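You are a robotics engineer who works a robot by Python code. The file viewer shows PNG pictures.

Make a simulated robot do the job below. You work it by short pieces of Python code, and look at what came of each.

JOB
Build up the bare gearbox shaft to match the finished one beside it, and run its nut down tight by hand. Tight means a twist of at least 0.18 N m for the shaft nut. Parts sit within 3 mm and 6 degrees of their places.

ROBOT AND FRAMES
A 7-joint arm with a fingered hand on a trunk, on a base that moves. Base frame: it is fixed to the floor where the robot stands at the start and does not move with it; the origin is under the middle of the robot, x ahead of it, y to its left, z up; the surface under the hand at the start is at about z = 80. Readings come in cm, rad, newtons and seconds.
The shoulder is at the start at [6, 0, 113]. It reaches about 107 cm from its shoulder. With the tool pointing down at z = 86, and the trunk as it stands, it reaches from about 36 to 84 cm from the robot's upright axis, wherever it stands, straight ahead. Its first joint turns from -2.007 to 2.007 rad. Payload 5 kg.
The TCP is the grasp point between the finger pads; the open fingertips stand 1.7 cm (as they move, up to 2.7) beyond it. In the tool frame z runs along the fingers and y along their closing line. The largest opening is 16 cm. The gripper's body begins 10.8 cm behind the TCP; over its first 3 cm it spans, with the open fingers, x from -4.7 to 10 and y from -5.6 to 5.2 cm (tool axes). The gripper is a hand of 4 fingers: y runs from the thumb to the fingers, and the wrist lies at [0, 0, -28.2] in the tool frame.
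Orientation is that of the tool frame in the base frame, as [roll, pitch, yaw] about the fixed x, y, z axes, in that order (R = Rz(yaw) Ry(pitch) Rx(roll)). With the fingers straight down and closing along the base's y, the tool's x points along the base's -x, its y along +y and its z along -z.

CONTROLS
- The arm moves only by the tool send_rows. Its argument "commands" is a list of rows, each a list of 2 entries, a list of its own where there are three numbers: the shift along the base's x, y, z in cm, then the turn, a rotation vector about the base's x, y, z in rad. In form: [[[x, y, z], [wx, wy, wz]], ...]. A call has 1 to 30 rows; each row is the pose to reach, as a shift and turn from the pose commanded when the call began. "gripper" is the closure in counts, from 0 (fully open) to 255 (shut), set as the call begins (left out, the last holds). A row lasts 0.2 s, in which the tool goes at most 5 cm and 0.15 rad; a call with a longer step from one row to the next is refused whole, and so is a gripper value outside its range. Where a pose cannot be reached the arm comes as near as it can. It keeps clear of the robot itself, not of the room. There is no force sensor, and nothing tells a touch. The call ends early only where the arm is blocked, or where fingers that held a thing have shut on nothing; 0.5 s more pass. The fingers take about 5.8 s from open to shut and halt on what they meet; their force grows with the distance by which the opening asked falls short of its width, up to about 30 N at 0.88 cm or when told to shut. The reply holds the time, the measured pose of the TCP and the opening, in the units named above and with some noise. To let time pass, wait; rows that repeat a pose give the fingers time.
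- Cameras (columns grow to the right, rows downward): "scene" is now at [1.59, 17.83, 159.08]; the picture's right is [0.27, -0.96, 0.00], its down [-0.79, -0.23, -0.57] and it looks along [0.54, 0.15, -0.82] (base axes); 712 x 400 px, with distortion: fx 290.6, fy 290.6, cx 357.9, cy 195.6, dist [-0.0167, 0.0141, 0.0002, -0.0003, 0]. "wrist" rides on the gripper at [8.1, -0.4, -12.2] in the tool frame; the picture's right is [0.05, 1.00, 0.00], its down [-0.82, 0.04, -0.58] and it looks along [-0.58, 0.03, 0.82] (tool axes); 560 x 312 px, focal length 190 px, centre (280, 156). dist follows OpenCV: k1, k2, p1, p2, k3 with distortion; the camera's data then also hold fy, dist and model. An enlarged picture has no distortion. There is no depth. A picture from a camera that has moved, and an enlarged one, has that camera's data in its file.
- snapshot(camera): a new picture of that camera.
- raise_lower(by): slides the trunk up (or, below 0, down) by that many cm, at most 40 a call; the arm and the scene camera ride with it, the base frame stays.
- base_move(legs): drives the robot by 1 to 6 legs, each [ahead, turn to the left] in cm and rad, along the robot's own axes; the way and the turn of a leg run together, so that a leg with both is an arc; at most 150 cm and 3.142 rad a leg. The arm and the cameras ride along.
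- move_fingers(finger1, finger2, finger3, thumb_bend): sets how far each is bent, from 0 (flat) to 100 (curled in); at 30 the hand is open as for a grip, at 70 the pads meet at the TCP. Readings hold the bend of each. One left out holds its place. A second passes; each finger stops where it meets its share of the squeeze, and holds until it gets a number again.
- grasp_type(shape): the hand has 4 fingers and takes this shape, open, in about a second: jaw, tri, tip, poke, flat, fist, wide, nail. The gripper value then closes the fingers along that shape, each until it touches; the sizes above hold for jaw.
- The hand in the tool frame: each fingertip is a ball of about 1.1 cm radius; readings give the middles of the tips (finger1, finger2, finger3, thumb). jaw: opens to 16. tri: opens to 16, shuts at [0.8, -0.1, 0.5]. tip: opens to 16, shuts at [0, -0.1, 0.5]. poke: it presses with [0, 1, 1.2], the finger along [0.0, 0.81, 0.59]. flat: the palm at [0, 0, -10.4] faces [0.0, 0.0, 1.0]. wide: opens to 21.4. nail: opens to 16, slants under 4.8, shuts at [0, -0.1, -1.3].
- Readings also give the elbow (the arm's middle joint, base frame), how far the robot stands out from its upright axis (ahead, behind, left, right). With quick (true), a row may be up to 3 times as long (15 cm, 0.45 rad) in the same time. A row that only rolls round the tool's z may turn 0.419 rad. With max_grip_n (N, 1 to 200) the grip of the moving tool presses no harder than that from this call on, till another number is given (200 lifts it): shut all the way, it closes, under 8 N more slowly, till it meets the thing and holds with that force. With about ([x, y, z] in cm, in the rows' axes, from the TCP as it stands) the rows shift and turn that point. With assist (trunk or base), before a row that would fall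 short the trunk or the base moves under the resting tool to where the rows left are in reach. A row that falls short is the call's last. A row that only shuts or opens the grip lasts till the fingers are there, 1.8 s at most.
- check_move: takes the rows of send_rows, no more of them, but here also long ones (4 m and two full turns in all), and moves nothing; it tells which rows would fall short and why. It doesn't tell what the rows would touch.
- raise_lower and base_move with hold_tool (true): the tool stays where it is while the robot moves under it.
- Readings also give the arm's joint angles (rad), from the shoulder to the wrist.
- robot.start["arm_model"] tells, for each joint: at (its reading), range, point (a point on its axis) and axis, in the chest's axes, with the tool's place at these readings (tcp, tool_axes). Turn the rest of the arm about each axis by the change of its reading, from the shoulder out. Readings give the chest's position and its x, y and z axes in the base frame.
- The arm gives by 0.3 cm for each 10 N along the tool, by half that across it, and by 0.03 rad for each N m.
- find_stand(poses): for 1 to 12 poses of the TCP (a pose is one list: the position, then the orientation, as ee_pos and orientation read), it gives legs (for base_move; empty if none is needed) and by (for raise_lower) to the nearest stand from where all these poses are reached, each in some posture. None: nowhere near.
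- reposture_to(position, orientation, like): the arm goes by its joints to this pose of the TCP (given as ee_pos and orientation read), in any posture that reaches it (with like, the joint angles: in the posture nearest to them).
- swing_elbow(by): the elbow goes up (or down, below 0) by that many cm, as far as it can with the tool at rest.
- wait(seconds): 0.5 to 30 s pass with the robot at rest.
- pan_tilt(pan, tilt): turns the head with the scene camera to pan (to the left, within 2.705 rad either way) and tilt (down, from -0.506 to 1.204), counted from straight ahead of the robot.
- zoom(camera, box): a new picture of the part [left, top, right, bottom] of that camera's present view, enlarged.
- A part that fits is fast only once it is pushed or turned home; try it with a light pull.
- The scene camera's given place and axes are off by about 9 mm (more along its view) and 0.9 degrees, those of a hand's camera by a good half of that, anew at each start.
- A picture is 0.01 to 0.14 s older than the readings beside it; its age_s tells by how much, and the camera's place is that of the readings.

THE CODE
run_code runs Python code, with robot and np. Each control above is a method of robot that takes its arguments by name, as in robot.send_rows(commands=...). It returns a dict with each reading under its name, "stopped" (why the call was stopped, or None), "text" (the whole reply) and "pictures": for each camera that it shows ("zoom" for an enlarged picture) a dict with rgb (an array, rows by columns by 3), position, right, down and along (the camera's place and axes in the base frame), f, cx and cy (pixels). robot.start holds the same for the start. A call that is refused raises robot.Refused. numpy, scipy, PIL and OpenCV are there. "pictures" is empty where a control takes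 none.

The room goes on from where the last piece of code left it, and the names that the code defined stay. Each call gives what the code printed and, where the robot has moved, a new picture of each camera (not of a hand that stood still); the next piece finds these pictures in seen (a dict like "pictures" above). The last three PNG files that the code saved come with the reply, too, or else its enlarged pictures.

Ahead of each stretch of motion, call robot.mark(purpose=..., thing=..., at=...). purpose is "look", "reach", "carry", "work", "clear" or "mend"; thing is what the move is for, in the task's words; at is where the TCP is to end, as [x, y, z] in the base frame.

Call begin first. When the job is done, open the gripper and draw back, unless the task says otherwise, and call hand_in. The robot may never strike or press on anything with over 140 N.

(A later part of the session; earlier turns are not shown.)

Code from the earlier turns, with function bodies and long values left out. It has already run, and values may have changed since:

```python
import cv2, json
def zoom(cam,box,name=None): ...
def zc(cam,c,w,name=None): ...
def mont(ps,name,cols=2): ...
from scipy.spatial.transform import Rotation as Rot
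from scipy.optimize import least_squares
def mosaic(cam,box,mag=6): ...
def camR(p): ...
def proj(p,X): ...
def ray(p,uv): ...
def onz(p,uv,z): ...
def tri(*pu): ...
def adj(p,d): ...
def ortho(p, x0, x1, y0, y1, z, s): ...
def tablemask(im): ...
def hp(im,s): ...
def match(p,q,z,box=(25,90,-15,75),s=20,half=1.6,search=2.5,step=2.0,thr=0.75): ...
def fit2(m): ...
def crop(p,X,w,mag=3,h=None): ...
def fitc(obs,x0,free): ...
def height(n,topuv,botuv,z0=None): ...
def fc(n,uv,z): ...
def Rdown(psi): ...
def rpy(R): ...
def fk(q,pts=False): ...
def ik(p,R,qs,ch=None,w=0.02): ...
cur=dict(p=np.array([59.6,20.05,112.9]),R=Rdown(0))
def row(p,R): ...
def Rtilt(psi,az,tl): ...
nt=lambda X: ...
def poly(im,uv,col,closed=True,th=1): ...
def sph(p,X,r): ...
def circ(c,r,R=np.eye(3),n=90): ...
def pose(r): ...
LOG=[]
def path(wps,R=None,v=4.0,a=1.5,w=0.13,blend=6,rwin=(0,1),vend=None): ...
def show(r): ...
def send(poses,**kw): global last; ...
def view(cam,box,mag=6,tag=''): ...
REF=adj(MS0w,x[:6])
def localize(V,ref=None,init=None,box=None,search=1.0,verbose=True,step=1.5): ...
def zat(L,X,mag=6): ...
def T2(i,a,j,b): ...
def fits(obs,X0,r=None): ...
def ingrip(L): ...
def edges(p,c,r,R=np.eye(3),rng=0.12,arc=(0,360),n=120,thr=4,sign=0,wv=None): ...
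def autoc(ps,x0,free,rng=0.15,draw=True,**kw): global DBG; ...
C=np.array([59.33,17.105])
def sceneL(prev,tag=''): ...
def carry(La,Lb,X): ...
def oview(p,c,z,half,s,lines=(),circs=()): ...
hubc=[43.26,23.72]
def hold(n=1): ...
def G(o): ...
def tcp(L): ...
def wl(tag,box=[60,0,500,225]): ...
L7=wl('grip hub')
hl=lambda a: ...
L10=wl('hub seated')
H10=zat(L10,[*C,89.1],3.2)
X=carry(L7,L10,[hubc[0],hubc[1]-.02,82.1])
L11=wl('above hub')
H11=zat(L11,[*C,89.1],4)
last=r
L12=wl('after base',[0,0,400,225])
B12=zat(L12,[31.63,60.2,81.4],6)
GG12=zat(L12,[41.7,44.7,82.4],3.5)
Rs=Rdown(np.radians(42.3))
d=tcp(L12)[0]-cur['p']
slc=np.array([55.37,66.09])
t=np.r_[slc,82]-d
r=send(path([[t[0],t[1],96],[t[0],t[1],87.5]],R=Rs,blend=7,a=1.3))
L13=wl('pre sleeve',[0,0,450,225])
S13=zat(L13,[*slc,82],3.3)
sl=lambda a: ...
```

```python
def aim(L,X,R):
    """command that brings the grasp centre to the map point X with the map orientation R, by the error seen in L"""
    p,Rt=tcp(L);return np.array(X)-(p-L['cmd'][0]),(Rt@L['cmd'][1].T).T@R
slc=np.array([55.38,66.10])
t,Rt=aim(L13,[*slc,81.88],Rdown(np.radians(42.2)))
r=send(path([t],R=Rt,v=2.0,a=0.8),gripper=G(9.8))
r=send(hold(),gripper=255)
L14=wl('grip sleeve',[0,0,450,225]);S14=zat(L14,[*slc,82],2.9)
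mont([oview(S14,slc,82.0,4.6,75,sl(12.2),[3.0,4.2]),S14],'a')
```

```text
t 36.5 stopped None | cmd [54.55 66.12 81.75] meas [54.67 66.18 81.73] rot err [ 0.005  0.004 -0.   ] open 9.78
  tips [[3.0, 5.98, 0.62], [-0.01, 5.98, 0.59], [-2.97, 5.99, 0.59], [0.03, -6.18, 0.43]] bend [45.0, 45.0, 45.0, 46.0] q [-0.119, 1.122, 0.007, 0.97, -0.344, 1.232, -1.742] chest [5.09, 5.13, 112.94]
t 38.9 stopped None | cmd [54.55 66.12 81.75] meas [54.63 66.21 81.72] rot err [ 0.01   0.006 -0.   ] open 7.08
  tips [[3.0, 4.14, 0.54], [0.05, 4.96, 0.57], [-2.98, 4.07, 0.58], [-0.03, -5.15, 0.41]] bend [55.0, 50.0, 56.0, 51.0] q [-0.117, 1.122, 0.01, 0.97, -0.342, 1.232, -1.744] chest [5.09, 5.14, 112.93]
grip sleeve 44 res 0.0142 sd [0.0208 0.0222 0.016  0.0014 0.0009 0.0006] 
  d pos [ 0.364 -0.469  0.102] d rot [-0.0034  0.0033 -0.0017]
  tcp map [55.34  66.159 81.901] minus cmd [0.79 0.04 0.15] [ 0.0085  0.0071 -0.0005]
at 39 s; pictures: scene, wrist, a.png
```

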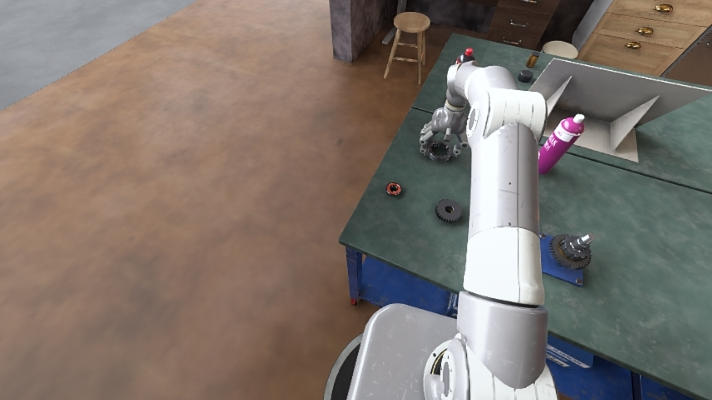

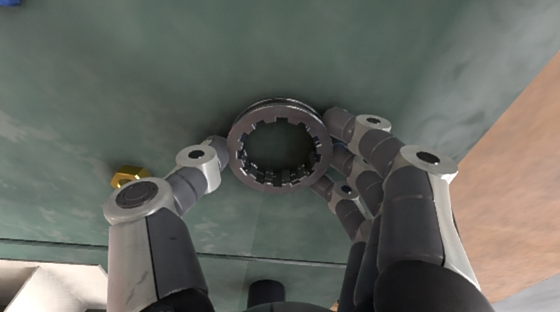

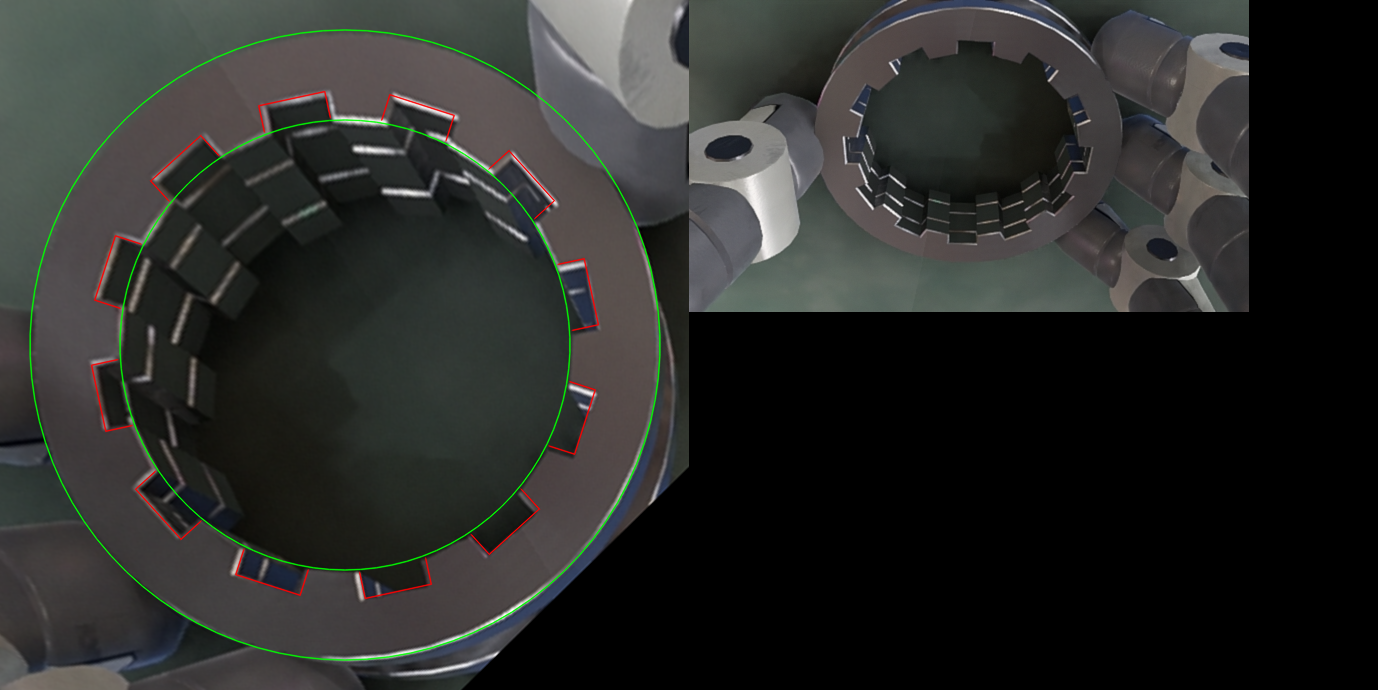

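```python
def Rz(deg): return Rot.from_euler('z',deg,degrees=True).as_matrix()
robot.mark(purpose='carry',thing='sleeve',at=[58.8,17.0,88.9])
p=cur['p'].copy();Rgoal=Rz(-37.4)@tcp(L14)[1]
r=send(path([[p[0],p[1]-1,100],[58.7,17.05,100],[58.7,17.05,91.6]],R=Rgoal,blend=[10,5],a=1.2,rwin=(.15,.85)))
L15=wl('sleeve above hub');S15=zat(L15,[*C,91.8],2.9)
X=carry(L14,L15,[*slc,82.0]);print(X,Rot.from_matrix(camR(L15)@camR(L14).T@Rz(37.4)).as_rotvec())
mont([oview(S15,X,X[2],4.6,75,sl(4.8),[3.0,4.2]),S15],'a')
```

```text
t 43.3 stopped None | cmd [58.7  17.05 91.6 ] meas [58.78 17.13 91.51] rot err [ 0.003 -0.003  0.002] open 7.05
  tips [[3.0, 3.98, 0.64], [0.02, 4.93, 0.61], [-3.04, 3.78, 0.69], [-0.03, -5.15, 0.41]] bend [55.0, 51.0, 56.0, 51.0] q [0.408, 0.464, -0.258, 1.948, -0.045, 0.874, -1.88] chest [5.13, 5.13, 112.91]
sleeve above hub 146 res 0.0107 sd [0.0066 0.0093 0.0028 0.0003 0.0001 0.0001] 
  d pos [-0.008  0.03   0.192] d rot [ 0.003   0.0057 -0.0019]
  tcp map [59.268 17.182 91.568] minus cmd [ 0.57  0.13 -0.03] [ 0.0046 -0.0002  0.0028]
[59.2637 17.1105 91.6668] [ 0.0046 -0.0002  0.0028]
at 43 s; pictures: scene, wrist, a.png
```

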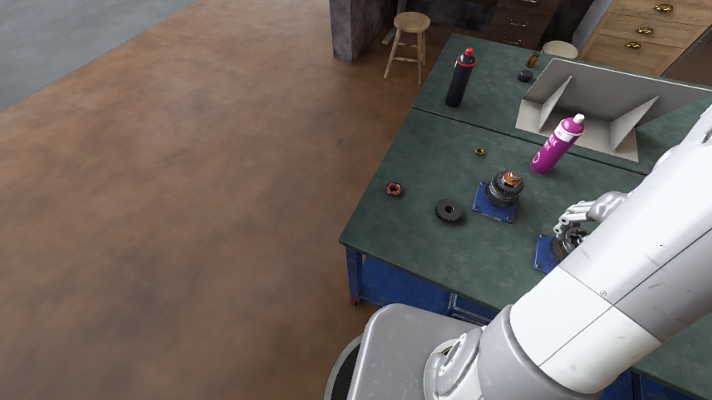

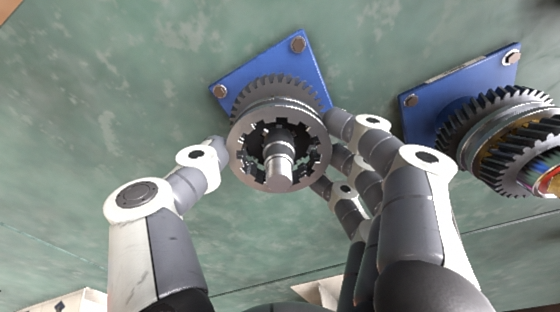

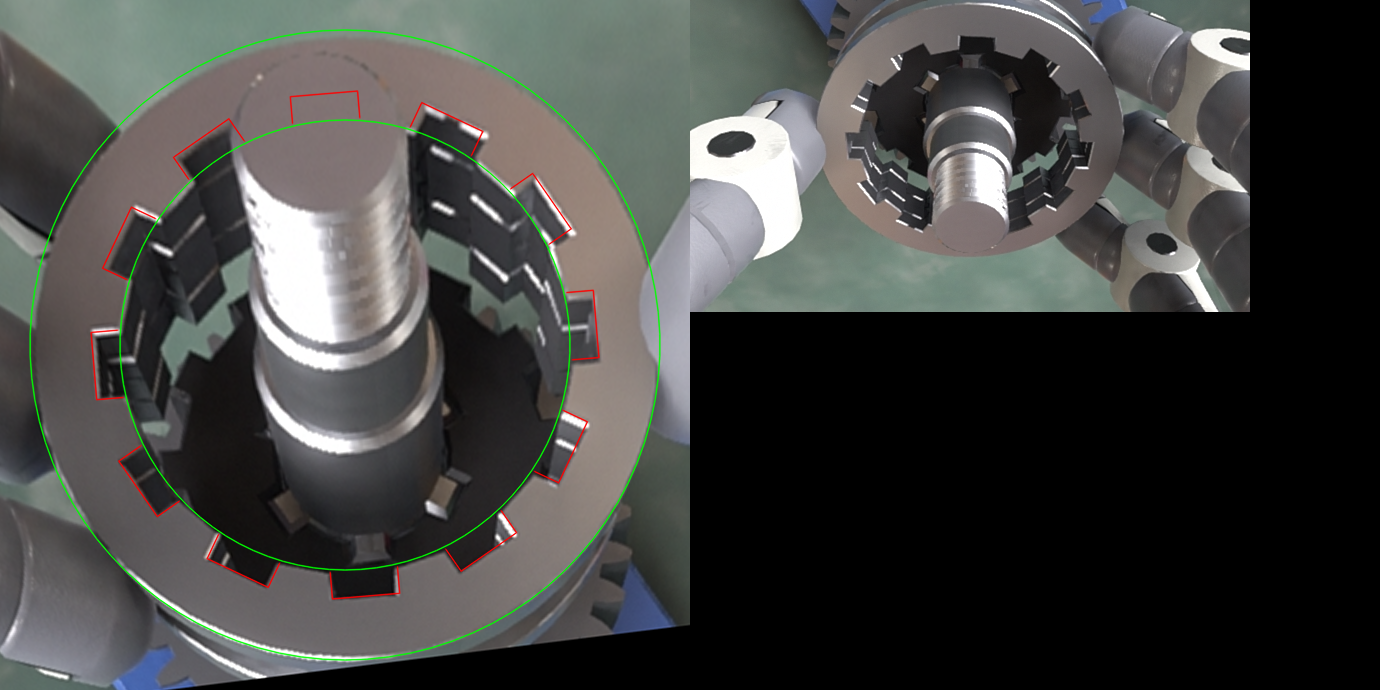

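```python
def onpl(p,uv,c,n):
    d=ray(p,uv);return p['position']+d*(((c-p['position'])@n)/(d@n))[:,None]
def auto5(p,c,rs,rng=0.12,**kw):
    """centre and tilt of concentric circles rs=[(r,dz,kwargs)] seen in p"""
    x=np.r_[c,0,0.]
    for it in range(3):
        Rm=Rot.from_rotvec([x[3],x[4],0]).as_matrix()
        obs=[(r_,dz,edges(p,x[:3]+dz*Rm[:,2],r_,Rm,rng=rng*(1 if it==0 else .7),**{**kw,**k2})) for r_,dz,k2 in rs]
        def res(v):
            n=Rot.from_rotvec([v[3],v[4],0]).as_matrix()[:,2]
            return np.concatenate([np.linalg.norm(onpl(p,uv,v[:3]+dz*n,n)-v[:3]-dz*n,axis=1)-r_ for r_,dz,uv in obs])/.015
        s=least_squares(res,x,loss='soft_l1' if it==0 else 'cauchy');x=s.x
    Rm=Rot.from_rotvec([x[3],x[4],0]).as_matrix();r0=max(a[0] for a in rs)
    w=np.ptp(proj(p,circ(x[:3],r0)),axis=0).max()*1.3;c_=crop(p,x[:3],w,700/w)
    for r_,dz,uv in obs:
        poly(c_['rgb'],proj(c_,circ(x[:3]+dz*Rm[:,2],r_,Rm)),(0,255,0))
        for u in proj(c_,onz(p,uv,x[2])): cv2.circle(c_['rgb'],(int(u[0]),int(u[1])),1,(255,0,0),-1)
    print(x.round(3),'n',len(s.fun),'med',(np.median(np.abs(s.fun))*.015).round(3));return x,c_
def wz(L,box=[215,90,345,215]):
    M=mosaic('wrist',box,6);q=dict(L);q.update({k_:M[k_] for k_ in('rgb','f','cx','cy')});return q
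S15=wz(L15)
a1=auto5(S14,[*slc,82.0],[(4.18,0,dict(arc=(-70,150)))],thr=1.5);a2=auto5(S15,X,[(4.18,0,dict(arc=(-105,115)))],thr=1.5)
st=autoc([S15],[*C,94.62,.8],[0,1,3],rng=.08)
mont([a1[1],a2[1],DBG[0]],'a',3)
```

```text
[55.351 66.093 81.981 -0.002 -0.003] n 117 med 0.009
[59.241 17.099 91.606 -0.001 -0.002] n 119 med 0.005
[59.34 17.09 94.62  0.81] n 104 med 0.004
at 43 s; pictures: none, as the robot has not moved
```

```python
r=send(path([[58.77,17.05,91.3],[58.78,17.05,88.93]],v=0.55,a=0.35,blend=.2))
L16=wl('sleeve seated');S16=wz(L16)
X=carry(L15,L16,a2[0][:3]);print(X)
a3=auto5(S16,X,[(4.18,0,dict(arc=(-105,115)))],thr=1.5);mont([a3[1]],'a',1)
```

```text
t 44.9 stopped None | cmd [58.78 17.05 88.93] meas [58.86 17.05 88.91] rot err [ 0.003 -0.003  0.004] open 7.05
  tips [[3.0, 3.98, 0.64], [0.02, 4.93, 0.61], [-3.04, 3.78, 0.69], [-0.03, -5.15, 0.41]] bend [55.0, 51.0, 56.0, 51.0] q [0.421, 0.51, -0.243, 1.957, -0.012, 0.81, -1.874] chest [5.13, 5.13, 112.91]
sleeve seated 94 res 0.016 sd [0.0086 0.0122 0.0038 0.0004 0.0002 0.0002] 
  d pos [-0.076 -0.052  0.209] d rot [ 0.0022  0.0042 -0.0013]
  tcp map [59.32  17.208 89.08 ] minus cmd [0.54 0.16 0.15] [ 0.0042 -0.002   0.0043]
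[59.2931 17.1251 89.1185]
[59.282 17.113 89.122 -0.    -0.007] n 110 med 0.004
at 45 s; pictures: scene, wrist, a.png
```

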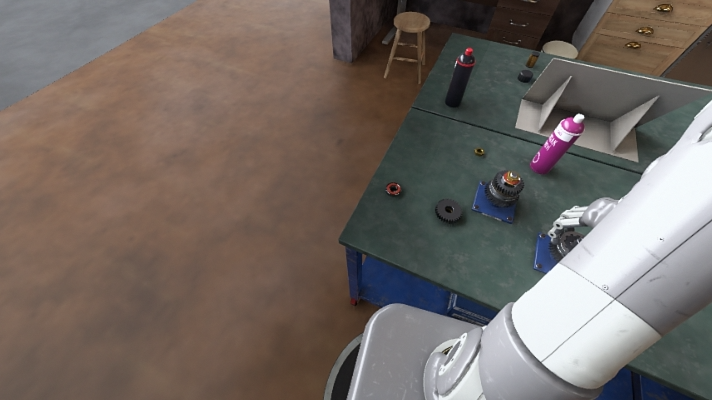

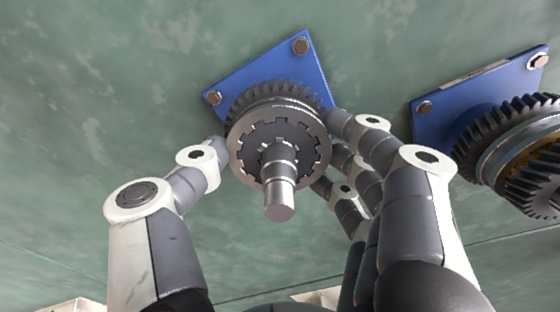

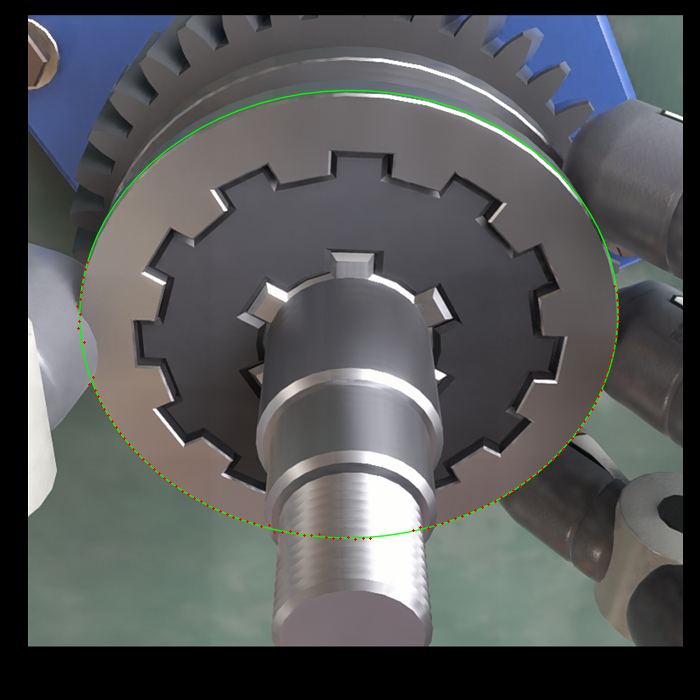

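```python
g2=autoc([REF,GG12],[41.72,44.7,82.42,1.41],[0,1,2,3],rng=.12);mont(DBG,'b')
robot.mark(purpose='clear',thing='sleeve',at=[58.8,17.05,98])
r=send(hold(),gripper=G(10.2));assert r['opening']>9.4
robot.mark(purpose='reach',thing='small gear',at=[41.1,44.6,82])
p=cur['p'].copy();t=g2[:2]-[.68,.1]
r=send(path([[p[0],p[1],99],[t[0],t[1],99],[t[0],t[1],87]],R=Rdown(np.radians(15)),blend=[5,8],a=1.4,rwin=(.15,.85)))
L17=wl('pre gear2');Z=zat(L17,g2[:3],3.3)
g2=autoc([REF,GG12,Z],g2,[0,1,2,3],rng=.12);mont(DBG,'a',3)
```

```text
[41.68  44.696 82.47   1.38 ] n 235 med 0.009
t 46.2 stopped None | cmd [58.78 17.05 88.93] meas [58.87 17.05 88.9 ] rot err [ 0.003 -0.003  0.002] open 10.14
  tips [[3.05, 6.13, 0.76], [0.03, 6.24, 0.62], [-3.01, 6.2, 0.62], [0.01, -6.5, 0.37]] bend [44.0, 44.0, 44.0, 45.0] q [0.422, 0.511, -0.243, 1.955, -0.012, 0.812, -1.874] chest [5.11, 5.13, 112.91]
t 49.7 stopped None | cmd [41.  44.6 87. ] meas [40.97 44.53 86.94] rot err [ 0.004 -0.003  0.003] open 10.15
  tips [[3.01, 6.27, 0.75], [0.03, 6.24, 0.62], [-3.01, 6.2, 0.62], [0.01, -6.5, 0.37]] bend [44.0, 44.0, 44.0, 45.0] q [-0.119, 0.489, -0.059, 2.051, -0.133, 0.695, -1.211] chest [5.1, 5.13, 112.96]
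pre gear2 93 res 0.0117 sd [0.0127 0.0153 0.0055 0.0006 0.0004 0.0003] 
  d pos [ 0.097 -0.118  0.098] d rot [0.0018 0.0035 0.0001]
  tcp map [41.622 44.757 87.097] minus cmd [0.62 0.16 0.1 ] [ 0.004  -0.0053  0.0031]
[41.679 44.7   82.475  1.379] n 351 med 0.01
at 50 s; pictures: scene, wrist, b.png, a.png
```

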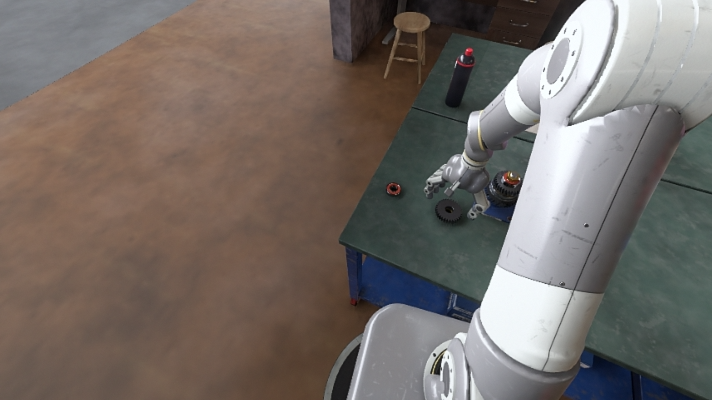

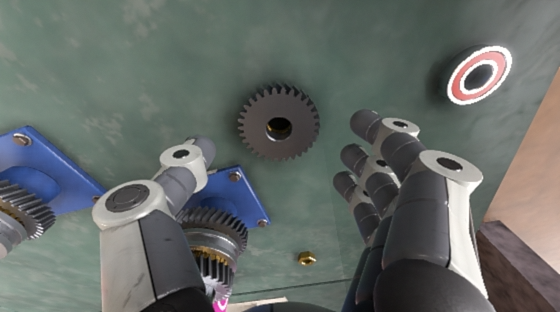

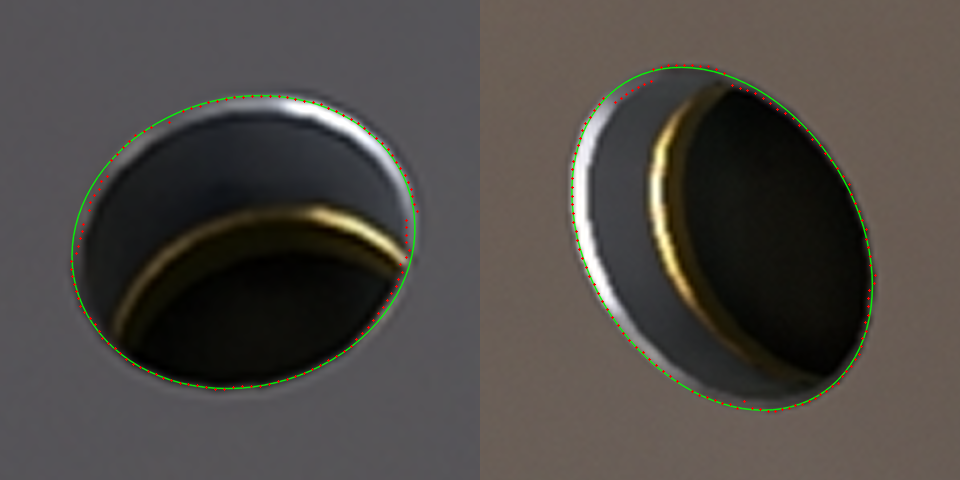

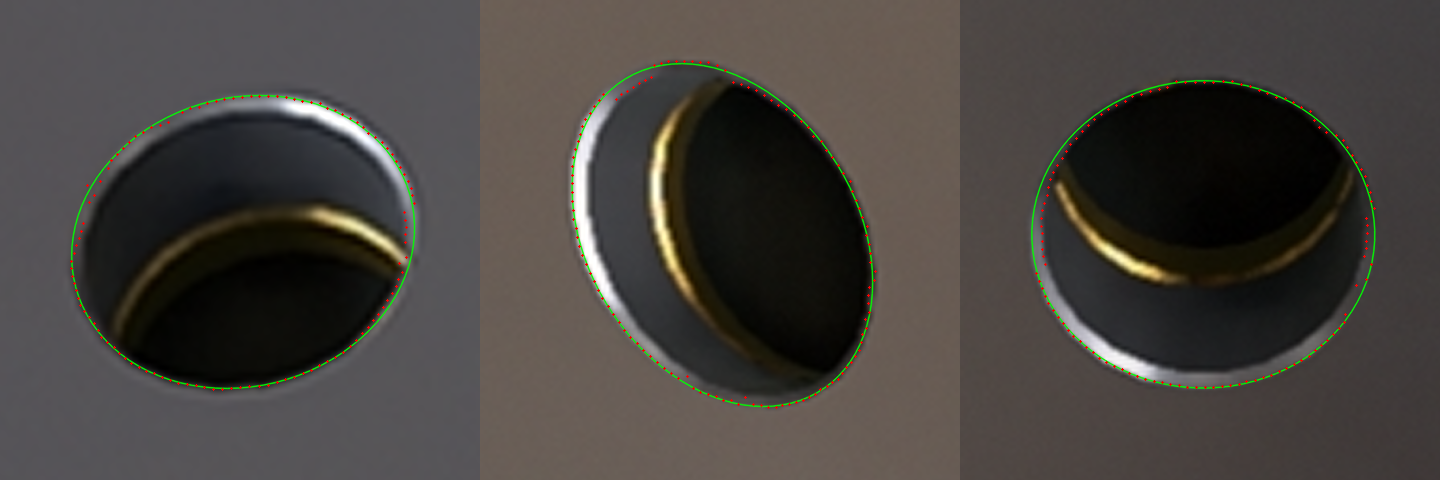

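```python
B17=zat(L17,[31.63,60.2,81.4],4)
t,Rt=aim(L17,[41.68,44.7,82.03],Rdown(np.radians(15)))
r=send(path([t],R=Rt,v=2.0,a=0.8),gripper=G(9.4))
r=send(hold(),gripper=255)
L18=wl('grip gear2',[0,0,500,225]);Z18=wz(L18)
g2b=autoc([Z18],g2,[0,1,3],rng=.12);mont([Z18]+DBG,'a',2)
```

```text
t 50.9 stopped None | cmd [41.06 44.54 81.93] meas [41.21 44.63 81.9 ] rot err [ 0.006 -0.002  0.005] open 9.44
  tips [[3.02, 5.85, 0.62], [-0.02, 5.8, 0.62], [-2.99, 5.85, 0.65], [-0.04, -6.0, 0.43]] bend [46.0, 46.0, 46.0, 47.0] q [-0.098, 0.6, -0.04, 2.04, -0.093, 0.581, -1.194] chest [5.11, 5.16, 112.96]
t 53.2 stopped None | cmd [41.06 44.54 81.93] meas [41.23 44.5  81.88] rot err [ 0.008 -0.001  0.005] open 6.75
  tips [[3.01, 3.99, 0.63], [-0.07, 4.79, 0.59], [-2.99, 3.64, 0.59], [-0.02, -4.96, 0.44]] bend [55.0, 51.0, 57.0, 52.0] q [-0.094, 0.6, -0.04, 2.042, -0.091, 0.578, -1.196] chest [5.11, 5.15, 112.96]
grip gear2 39 res 0.0134 sd [0.0208 0.0271 0.0101 0.0016 0.0008 0.0004] 
  d pos [ 0.124 -0.066  0.304] d rot [-0.0005  0.0048 -0.0006]
  tcp map [41.819 44.77  81.953] minus cmd [0.76 0.23 0.02] [ 0.0073 -0.0011  0.0038]
[41.668 44.7   82.475  1.372] n 115 med 0.011
at 53 s; pictures: scene, wrist, a.png
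```

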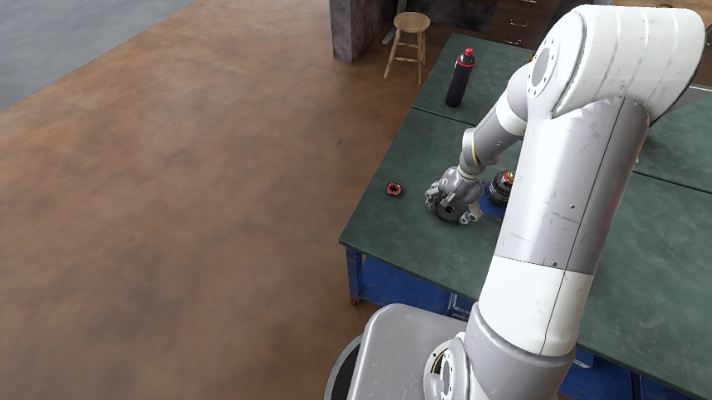

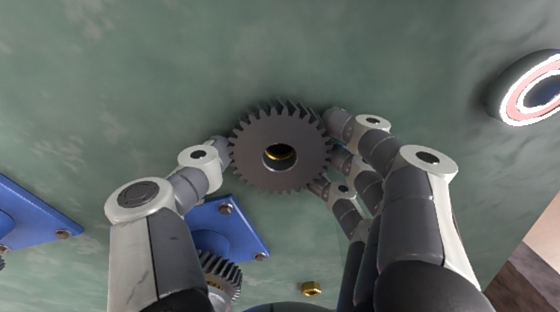

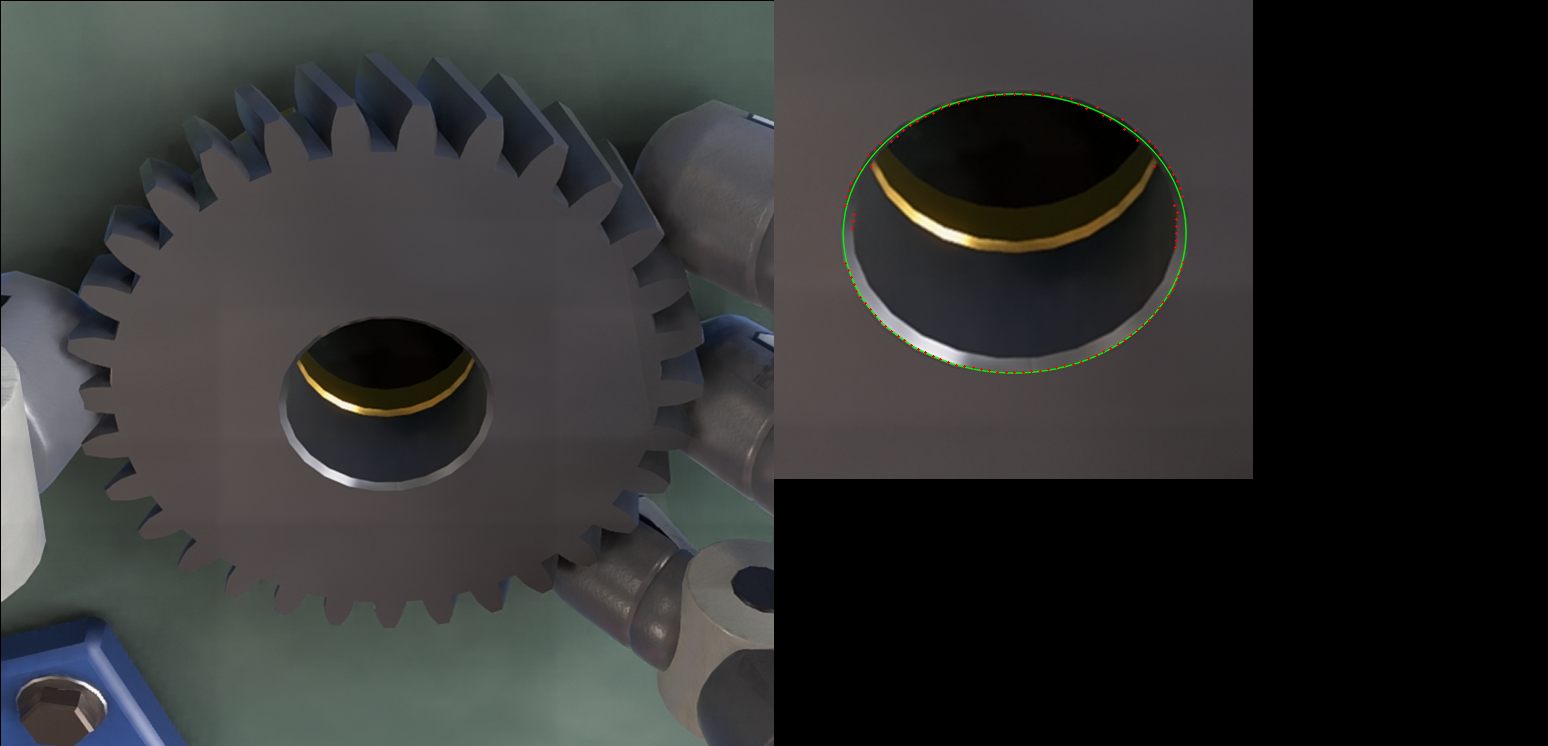

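```python
robot.mark(purpose='carry',thing='small gear',at=[58.9,17.0,90.9])
EB=Rot.from_rotvec([0.0044,-0.001,0.003]).as_matrix()
p=cur['p'].copy();Rgoal=EB.T@Rz(-10)@tcp(L18)[1]
r=send(path([[p[0],p[1],99.3],[58.92,17.02,99.3],[58.92,17.02,97.1]],R=Rgoal,blend=[8,2],a=1.2,rwin=(.15,.85)))
L19=wl('gear2 over shaft');Z19=wz(L19)
X=carry(L18,L19,g2b[:3]);print(X,Rot.from_matrix(camR(L19)@camR(L18).T@Rz(10)).as_rotvec())
g2c=autoc([Z19],[*X,1.372],[0,1,2],rng=.12)
def cmp(a,b):
    e=cv2.Canny(cv2.GaussianBlur(a['rgb'],(0,0),1.2),15,40);o=b['rgb'].copy();o[e>0]=(255,0,0);return o
mont([cmp(Z18,Z19)]+DBG,'a',2)
```

```text
t 56.8 stopped None | cmd [58.92 17.02 97.1 ] meas [58.94 17.18 97.18] rot err [-0.    -0.006  0.004] open 6.76
  tips [[3.01, 3.99, 0.63], [-0.07, 4.79, 0.59], [-2.99, 3.64, 0.59], [-0.02, -4.96, 0.44]] bend [55.0, 51.0, 57.0, 52.0] q [0.375, 0.38, -0.288, 1.904, -0.136, 1.025, -1.892] chest [5.14, 5.14, 112.95]
gear2 over shaft 221 res 0.0087 sd [0.0056 0.0079 0.0026 0.0002 0.0001 0.0001] 
  d pos [-0.108  0.     0.166] d rot [ 0.0029  0.0036 -0.0017]
  tcp map [59.534 17.269 97.213] minus cmd [0.61 0.25 0.11] [ 0.0018 -0.0047  0.0047]
[59.3708 17.2269 97.7351] [-0.0026 -0.0037  0.0017]
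[59.307 17.213 97.785  1.372] n 107 med 0.008
at 57 s; pictures: scene, wrist, a.png
```

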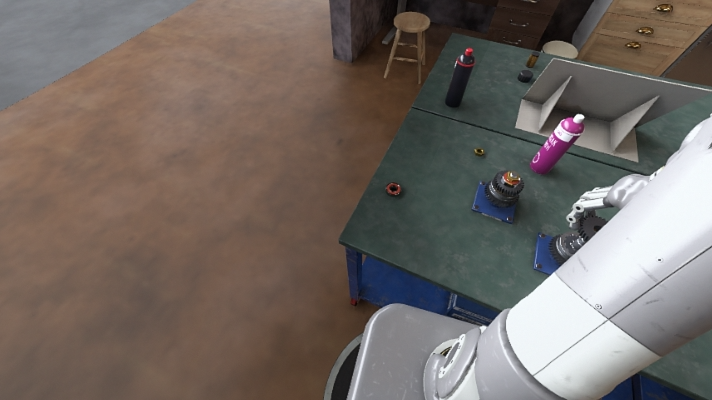

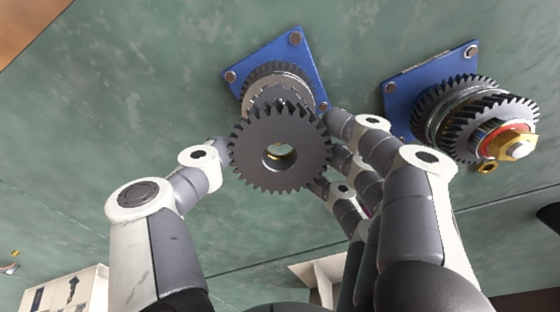

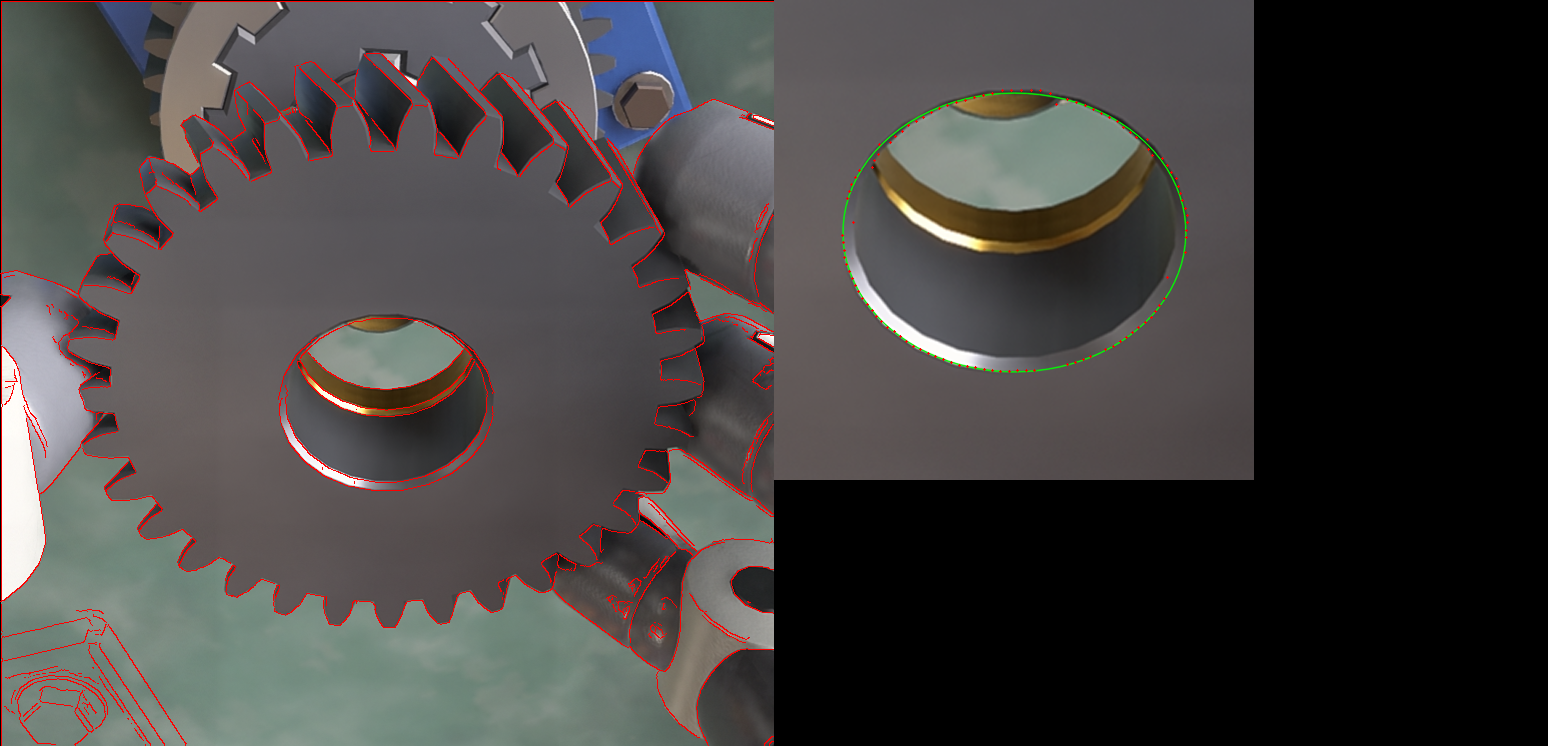

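```python
r=send(path([[58.91,16.95,93.55]],v=1.3,a=0.6))
L20=wl('gear2 above seat');Z20=wz(L20)
X=carry(L18,L20,g2b[:3]);print(X,Rot.from_matrix(camR(L20)@camR(L18).T@Rz(10)).as_rotvec())
st=autoc([Z20],[*C,94.62,.8],[0,1,3],rng=.08)
mont([cmp(Z18,Z20)]+DBG,'a',2)
```

```text
t 58.1 stopped None | cmd [58.91 16.95 93.55] meas [59.11 17.12 93.62] rot err [-0.    -0.006  0.004] open 6.76
  tips [[3.01, 3.99, 0.63], [-0.07, 4.79, 0.59], [-2.99, 3.64, 0.59], [-0.02, -4.96, 0.44]] bend [55.0, 51.0, 57.0, 52.0] q [0.391, 0.435, -0.272, 1.93, -0.087, 0.929, -1.881] chest [5.15, 5.14, 112.95]
gear2 above seat 173 res 0.0108 sd [0.0056 0.0082 0.0026 0.0002 0.0001 0.0001] 
  d pos [-0.065 -0.023  0.156] d rot [ 0.0033  0.0053 -0.0008]
  tcp map [59.493 17.203 93.667] minus cmd [0.58 0.25 0.12] [ 0.001  -0.0052  0.0044]
[59.3301 17.162  94.1885] [-0.0034 -0.0042  0.0014]
[59.334 17.088 94.62   0.807] n 112 med 0.003
at 58 s; pictures: scene, wrist, a.png
```

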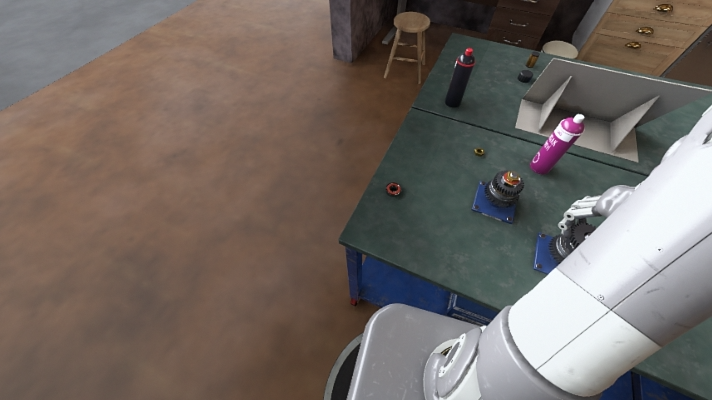

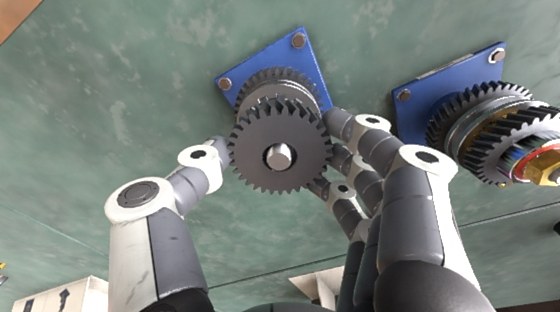

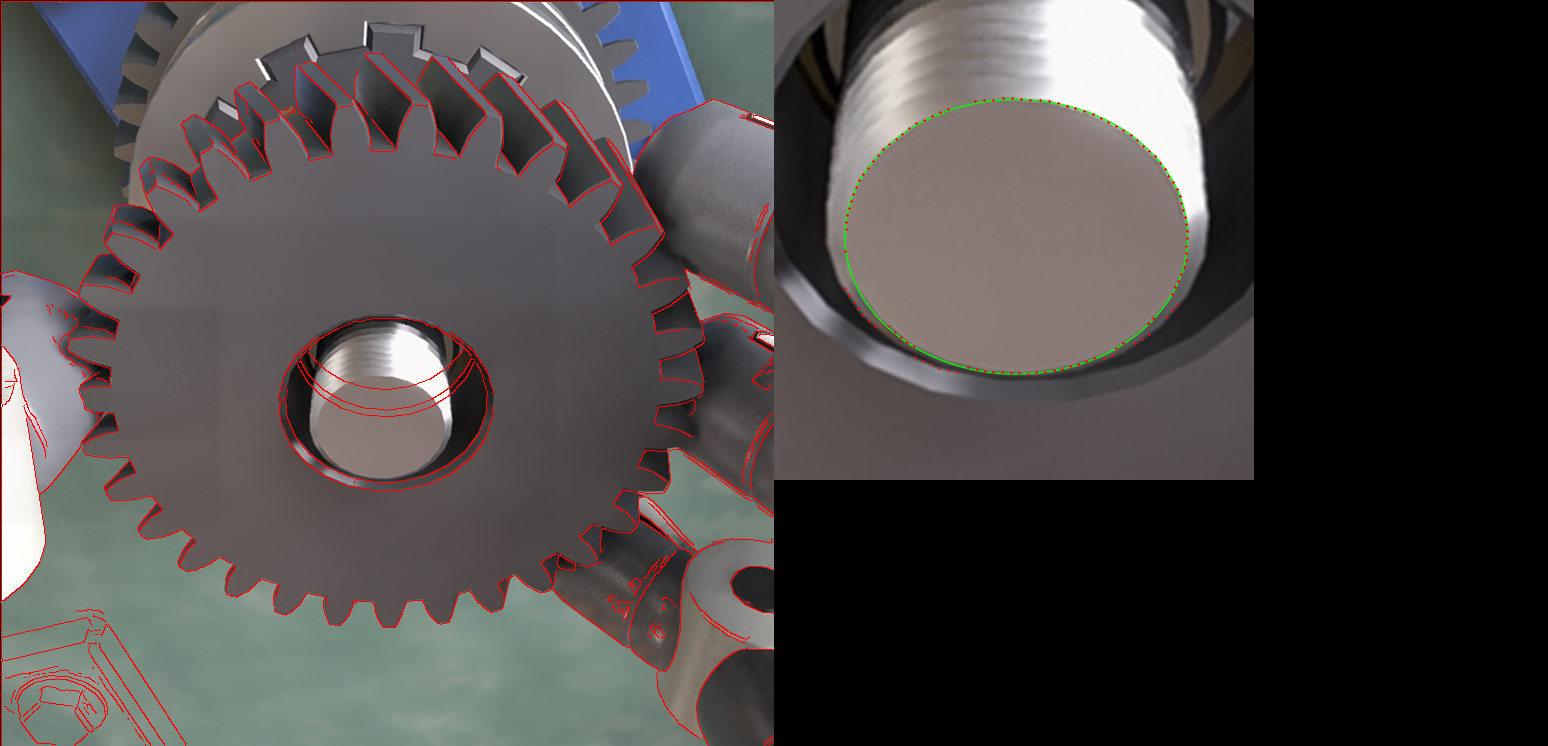

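```python
r=send(path([[58.91,16.885,93.3],[58.91,16.885,90.78]],v=0.55,a=0.35,blend=.15))
L21=wl('gear2 seated');Z21=wz(L21)
X=carry(L18,L21,g2b[:3]);print(X)
br=autoc([REF,B12,B17],[31.63,60.2,81.4,2.0],[0,1,2,3],rng=.15,wv=(-1,1,0))
mont([cmp(Z18,Z21)],'a',1);mont(DBG,'b',3)
```

```text
t 59.7 stopped None | cmd [58.91 16.89 90.78] meas [59.03 16.99 90.89] rot err [ 0.003 -0.001  0.003] open 6.76
  tips [[3.01, 3.99, 0.63], [-0.07, 4.79, 0.59], [-2.99, 3.64, 0.59], [-0.02, -4.96, 0.44]] bend [55.0, 51.0, 58.0, 52.0] q [0.41, 0.483, -0.257, 1.939, -0.047, 0.866, -1.881] chest [5.09, 5.14, 112.96]
gear2 seated 135 res 0.0138 sd [0.009  0.0118 0.004  0.0003 0.0002 0.0002] 
  d pos [-0.064  0.027  0.354] d rot [ 0.0023  0.0031 -0.0002]
  tcp map [59.507 17.119 91.001] minus cmd [0.6  0.23 0.22] [ 0.0042 -0.0021  0.0028]
[59.3455 17.076  91.5231]
[31.67  60.355 81.334  2.07 ] n 360 med 0.011
at 60 s; pictures: scene, wrist, a.png, b.png
```

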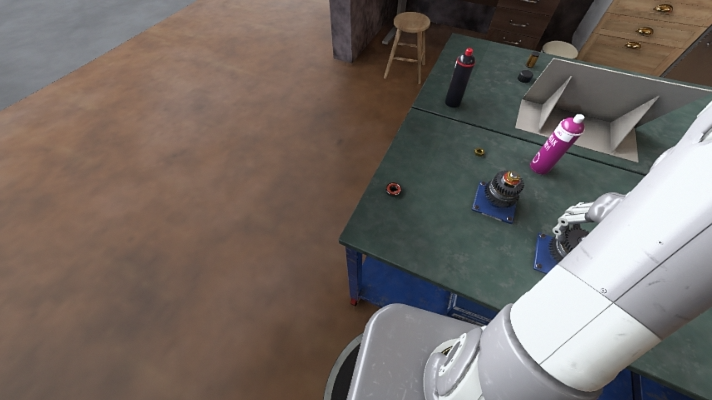

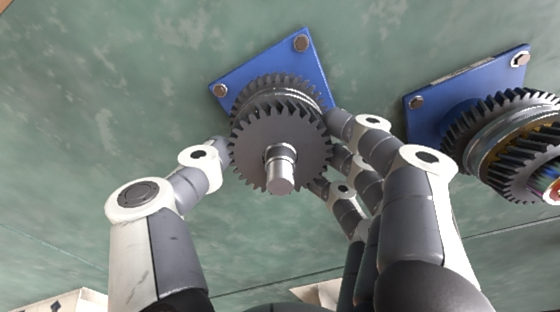

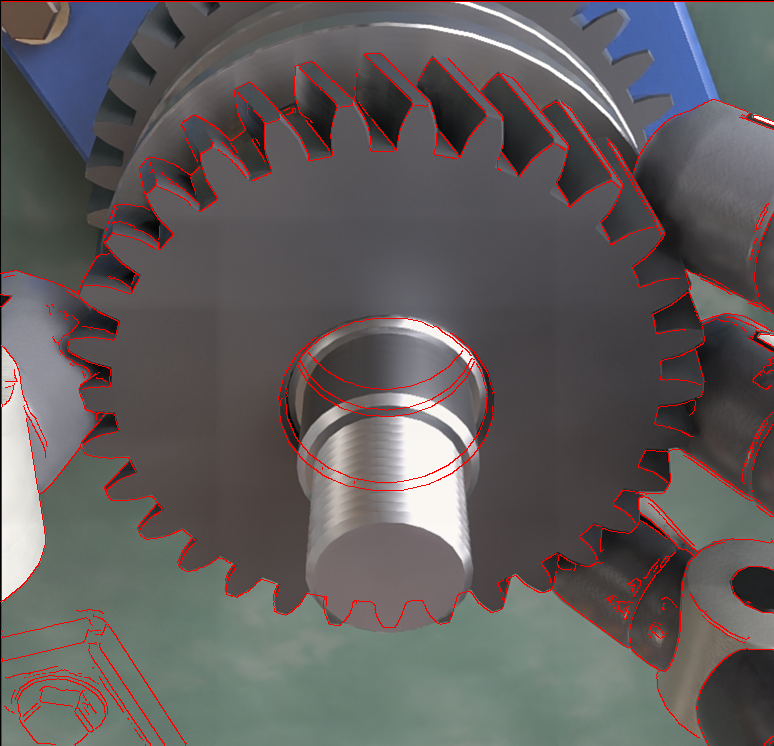

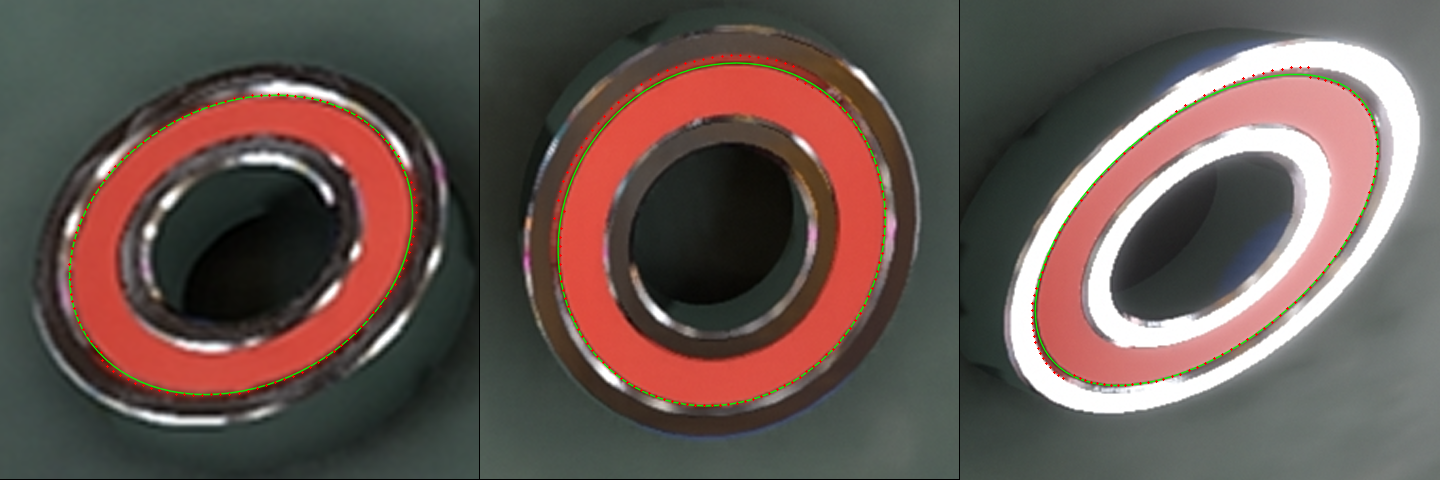

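```python
robot.mark(purpose='clear',thing='small gear',at=[58.9,16.9,98])
r=send(hold(),gripper=G(9.4));assert r['opening']>8.9
robot.mark(purpose='reach',thing='bearing',at=[30.9,60.2,81.7])
p=cur['p'].copy();t=br[:2]-[.8,.1]
r=send(path([[p[0],p[1],99],[t[0],t[1],97],[t[0],t[1],86]],R=Rdown(np.radians(40)),blend=[5,9],a=1.4,rwin=(.15,.85)))
L22=wl('pre bearing',[0,0,420,225]);Z=zat(L22,br[:3],5)
br2=autoc([Z],[*br[:2],81.36,2.07],[0,1,3],rng=.12,wv=(-1,1,0));mont(DBG,'a',3)
```

```text
t 61.2 stopped None | cmd [58.91 16.89 90.78] meas [59.19 16.88 90.8 ] rot err [-0.    -0.002  0.003] open 9.57
  tips [[3.01, 5.88, 0.72], [0.05, 5.94, 0.55], [-3.0, 5.83, 0.64], [0.0, -6.07, 0.4]] bend [46.0, 46.0, 46.0, 46.0] q [0.408, 0.485, -0.257, 1.937, -0.049, 0.862, -1.88] chest [5.11, 5.13, 112.95]
t 65.5 stopped None | cmd [30.87 60.26 86.  ] meas [31.03 60.3  86.03] rot err [0.003 0.004 0.003] open 9.59
  tips [[3.01, 5.88, 0.72], [0.05, 5.94, 0.55], [-3.0, 5.83, 0.64], [0.0, -6.07, 0.4]] bend [46.0, 46.0, 46.0, 46.0] q [-0.339, 0.653, 0.072, 1.775, -0.279, 0.833, -1.272] chest [5.09, 5.13, 112.92]
pre bearing 70 res 0.0114 sd [0.0193 0.031  0.0141 0.0012 0.0008 0.0004] 
  d pos [ 0.277 -0.293  0.166] d rot [ 0.0013  0.006  -0.0016]
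  tcp map [31.641 60.4   86.157] minus cmd [0.77 0.14 0.16] [0.0039 0.0041 0.0031]
[31.624 60.319 81.36   2.102] n 120 med 0.013
at 65 s; pictures: scene, wrist, a.png
```

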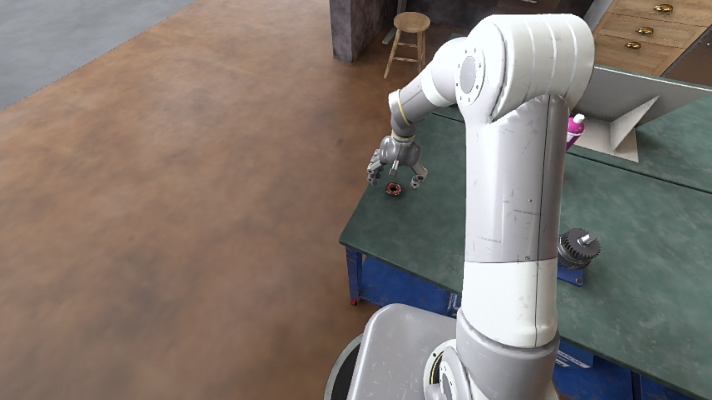

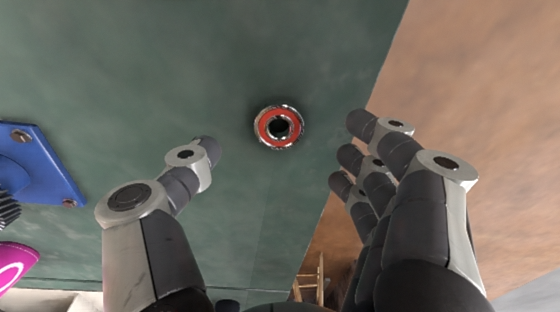

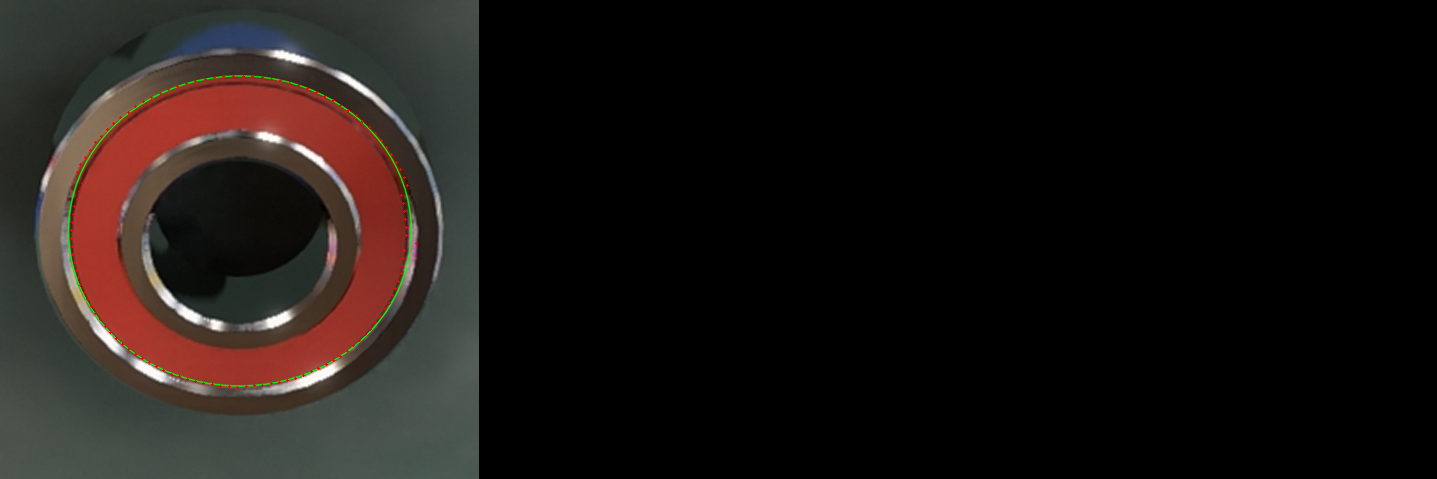

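```python
t,Rt=aim(L22,[31.60,60.29,81.79],Rdown(np.radians(40)))
r=send(path([t],R=Rt,v=1.2,a=0.5),gripper=G(6.4))
r=send(hold(),gripper=255,max_grip_n=15)
L23=wl('grip bearing',[0,0,420,225]);Z23=wz(L23)
br3=autoc([Z23],[*br[:2],81.36,2.08],[0,1,3],rng=.15,wv=(-1,1,0));mont([Z23]+DBG,'a',2)
```

```text
t 67.1 stopped None | cmd [30.83 60.15 81.63] meas [30.9  60.43 81.82] rot err [0.009 0.004 0.009] open 6.47
  tips [[3.03, 4.31, 0.58], [-0.01, 4.14, 0.67], [-2.97, 4.29, 0.58], [0.0, -4.43, 0.4]] bend [54.0, 54.0, 54.0, 54.0] q [-0.346, 0.728, 0.068, 1.775, -0.269, 0.74, -1.232] chest [5.08, 5.11, 112.93]
t 70.6 stopped None | cmd [30.83 60.15 81.63] meas [30.98 60.35 81.87] rot err [0.007 0.003 0.008] open 3.31
  tips [[2.93, 1.7, 0.59], [-0.06, 3.33, 0.64], [-2.99, 0.78, 0.47], [-0.06, -3.42, 0.32]] bend [67.0, 59.0, 71.0, 59.0] q [-0.346, 0.73, 0.068, 1.775, -0.269, 0.74, -1.23] chest [5.08, 5.13, 112.92]
grip bearing 15 res 0.0137 sd [0.0502 0.0841 0.0372 0.0058 0.0027 0.0017] 
  d pos [ 0.39  -0.428  0.375] d rot [0.0084 0.0022 0.0001]
  tcp map [31.587 60.511 81.957] minus cmd [0.76 0.37 0.32] [ 0.0157 -0.0001  0.0074]
[31.533 60.434 81.36   2.106] n 120 med 0.022
at 71 s; pictures: scene, wrist, a.png
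```

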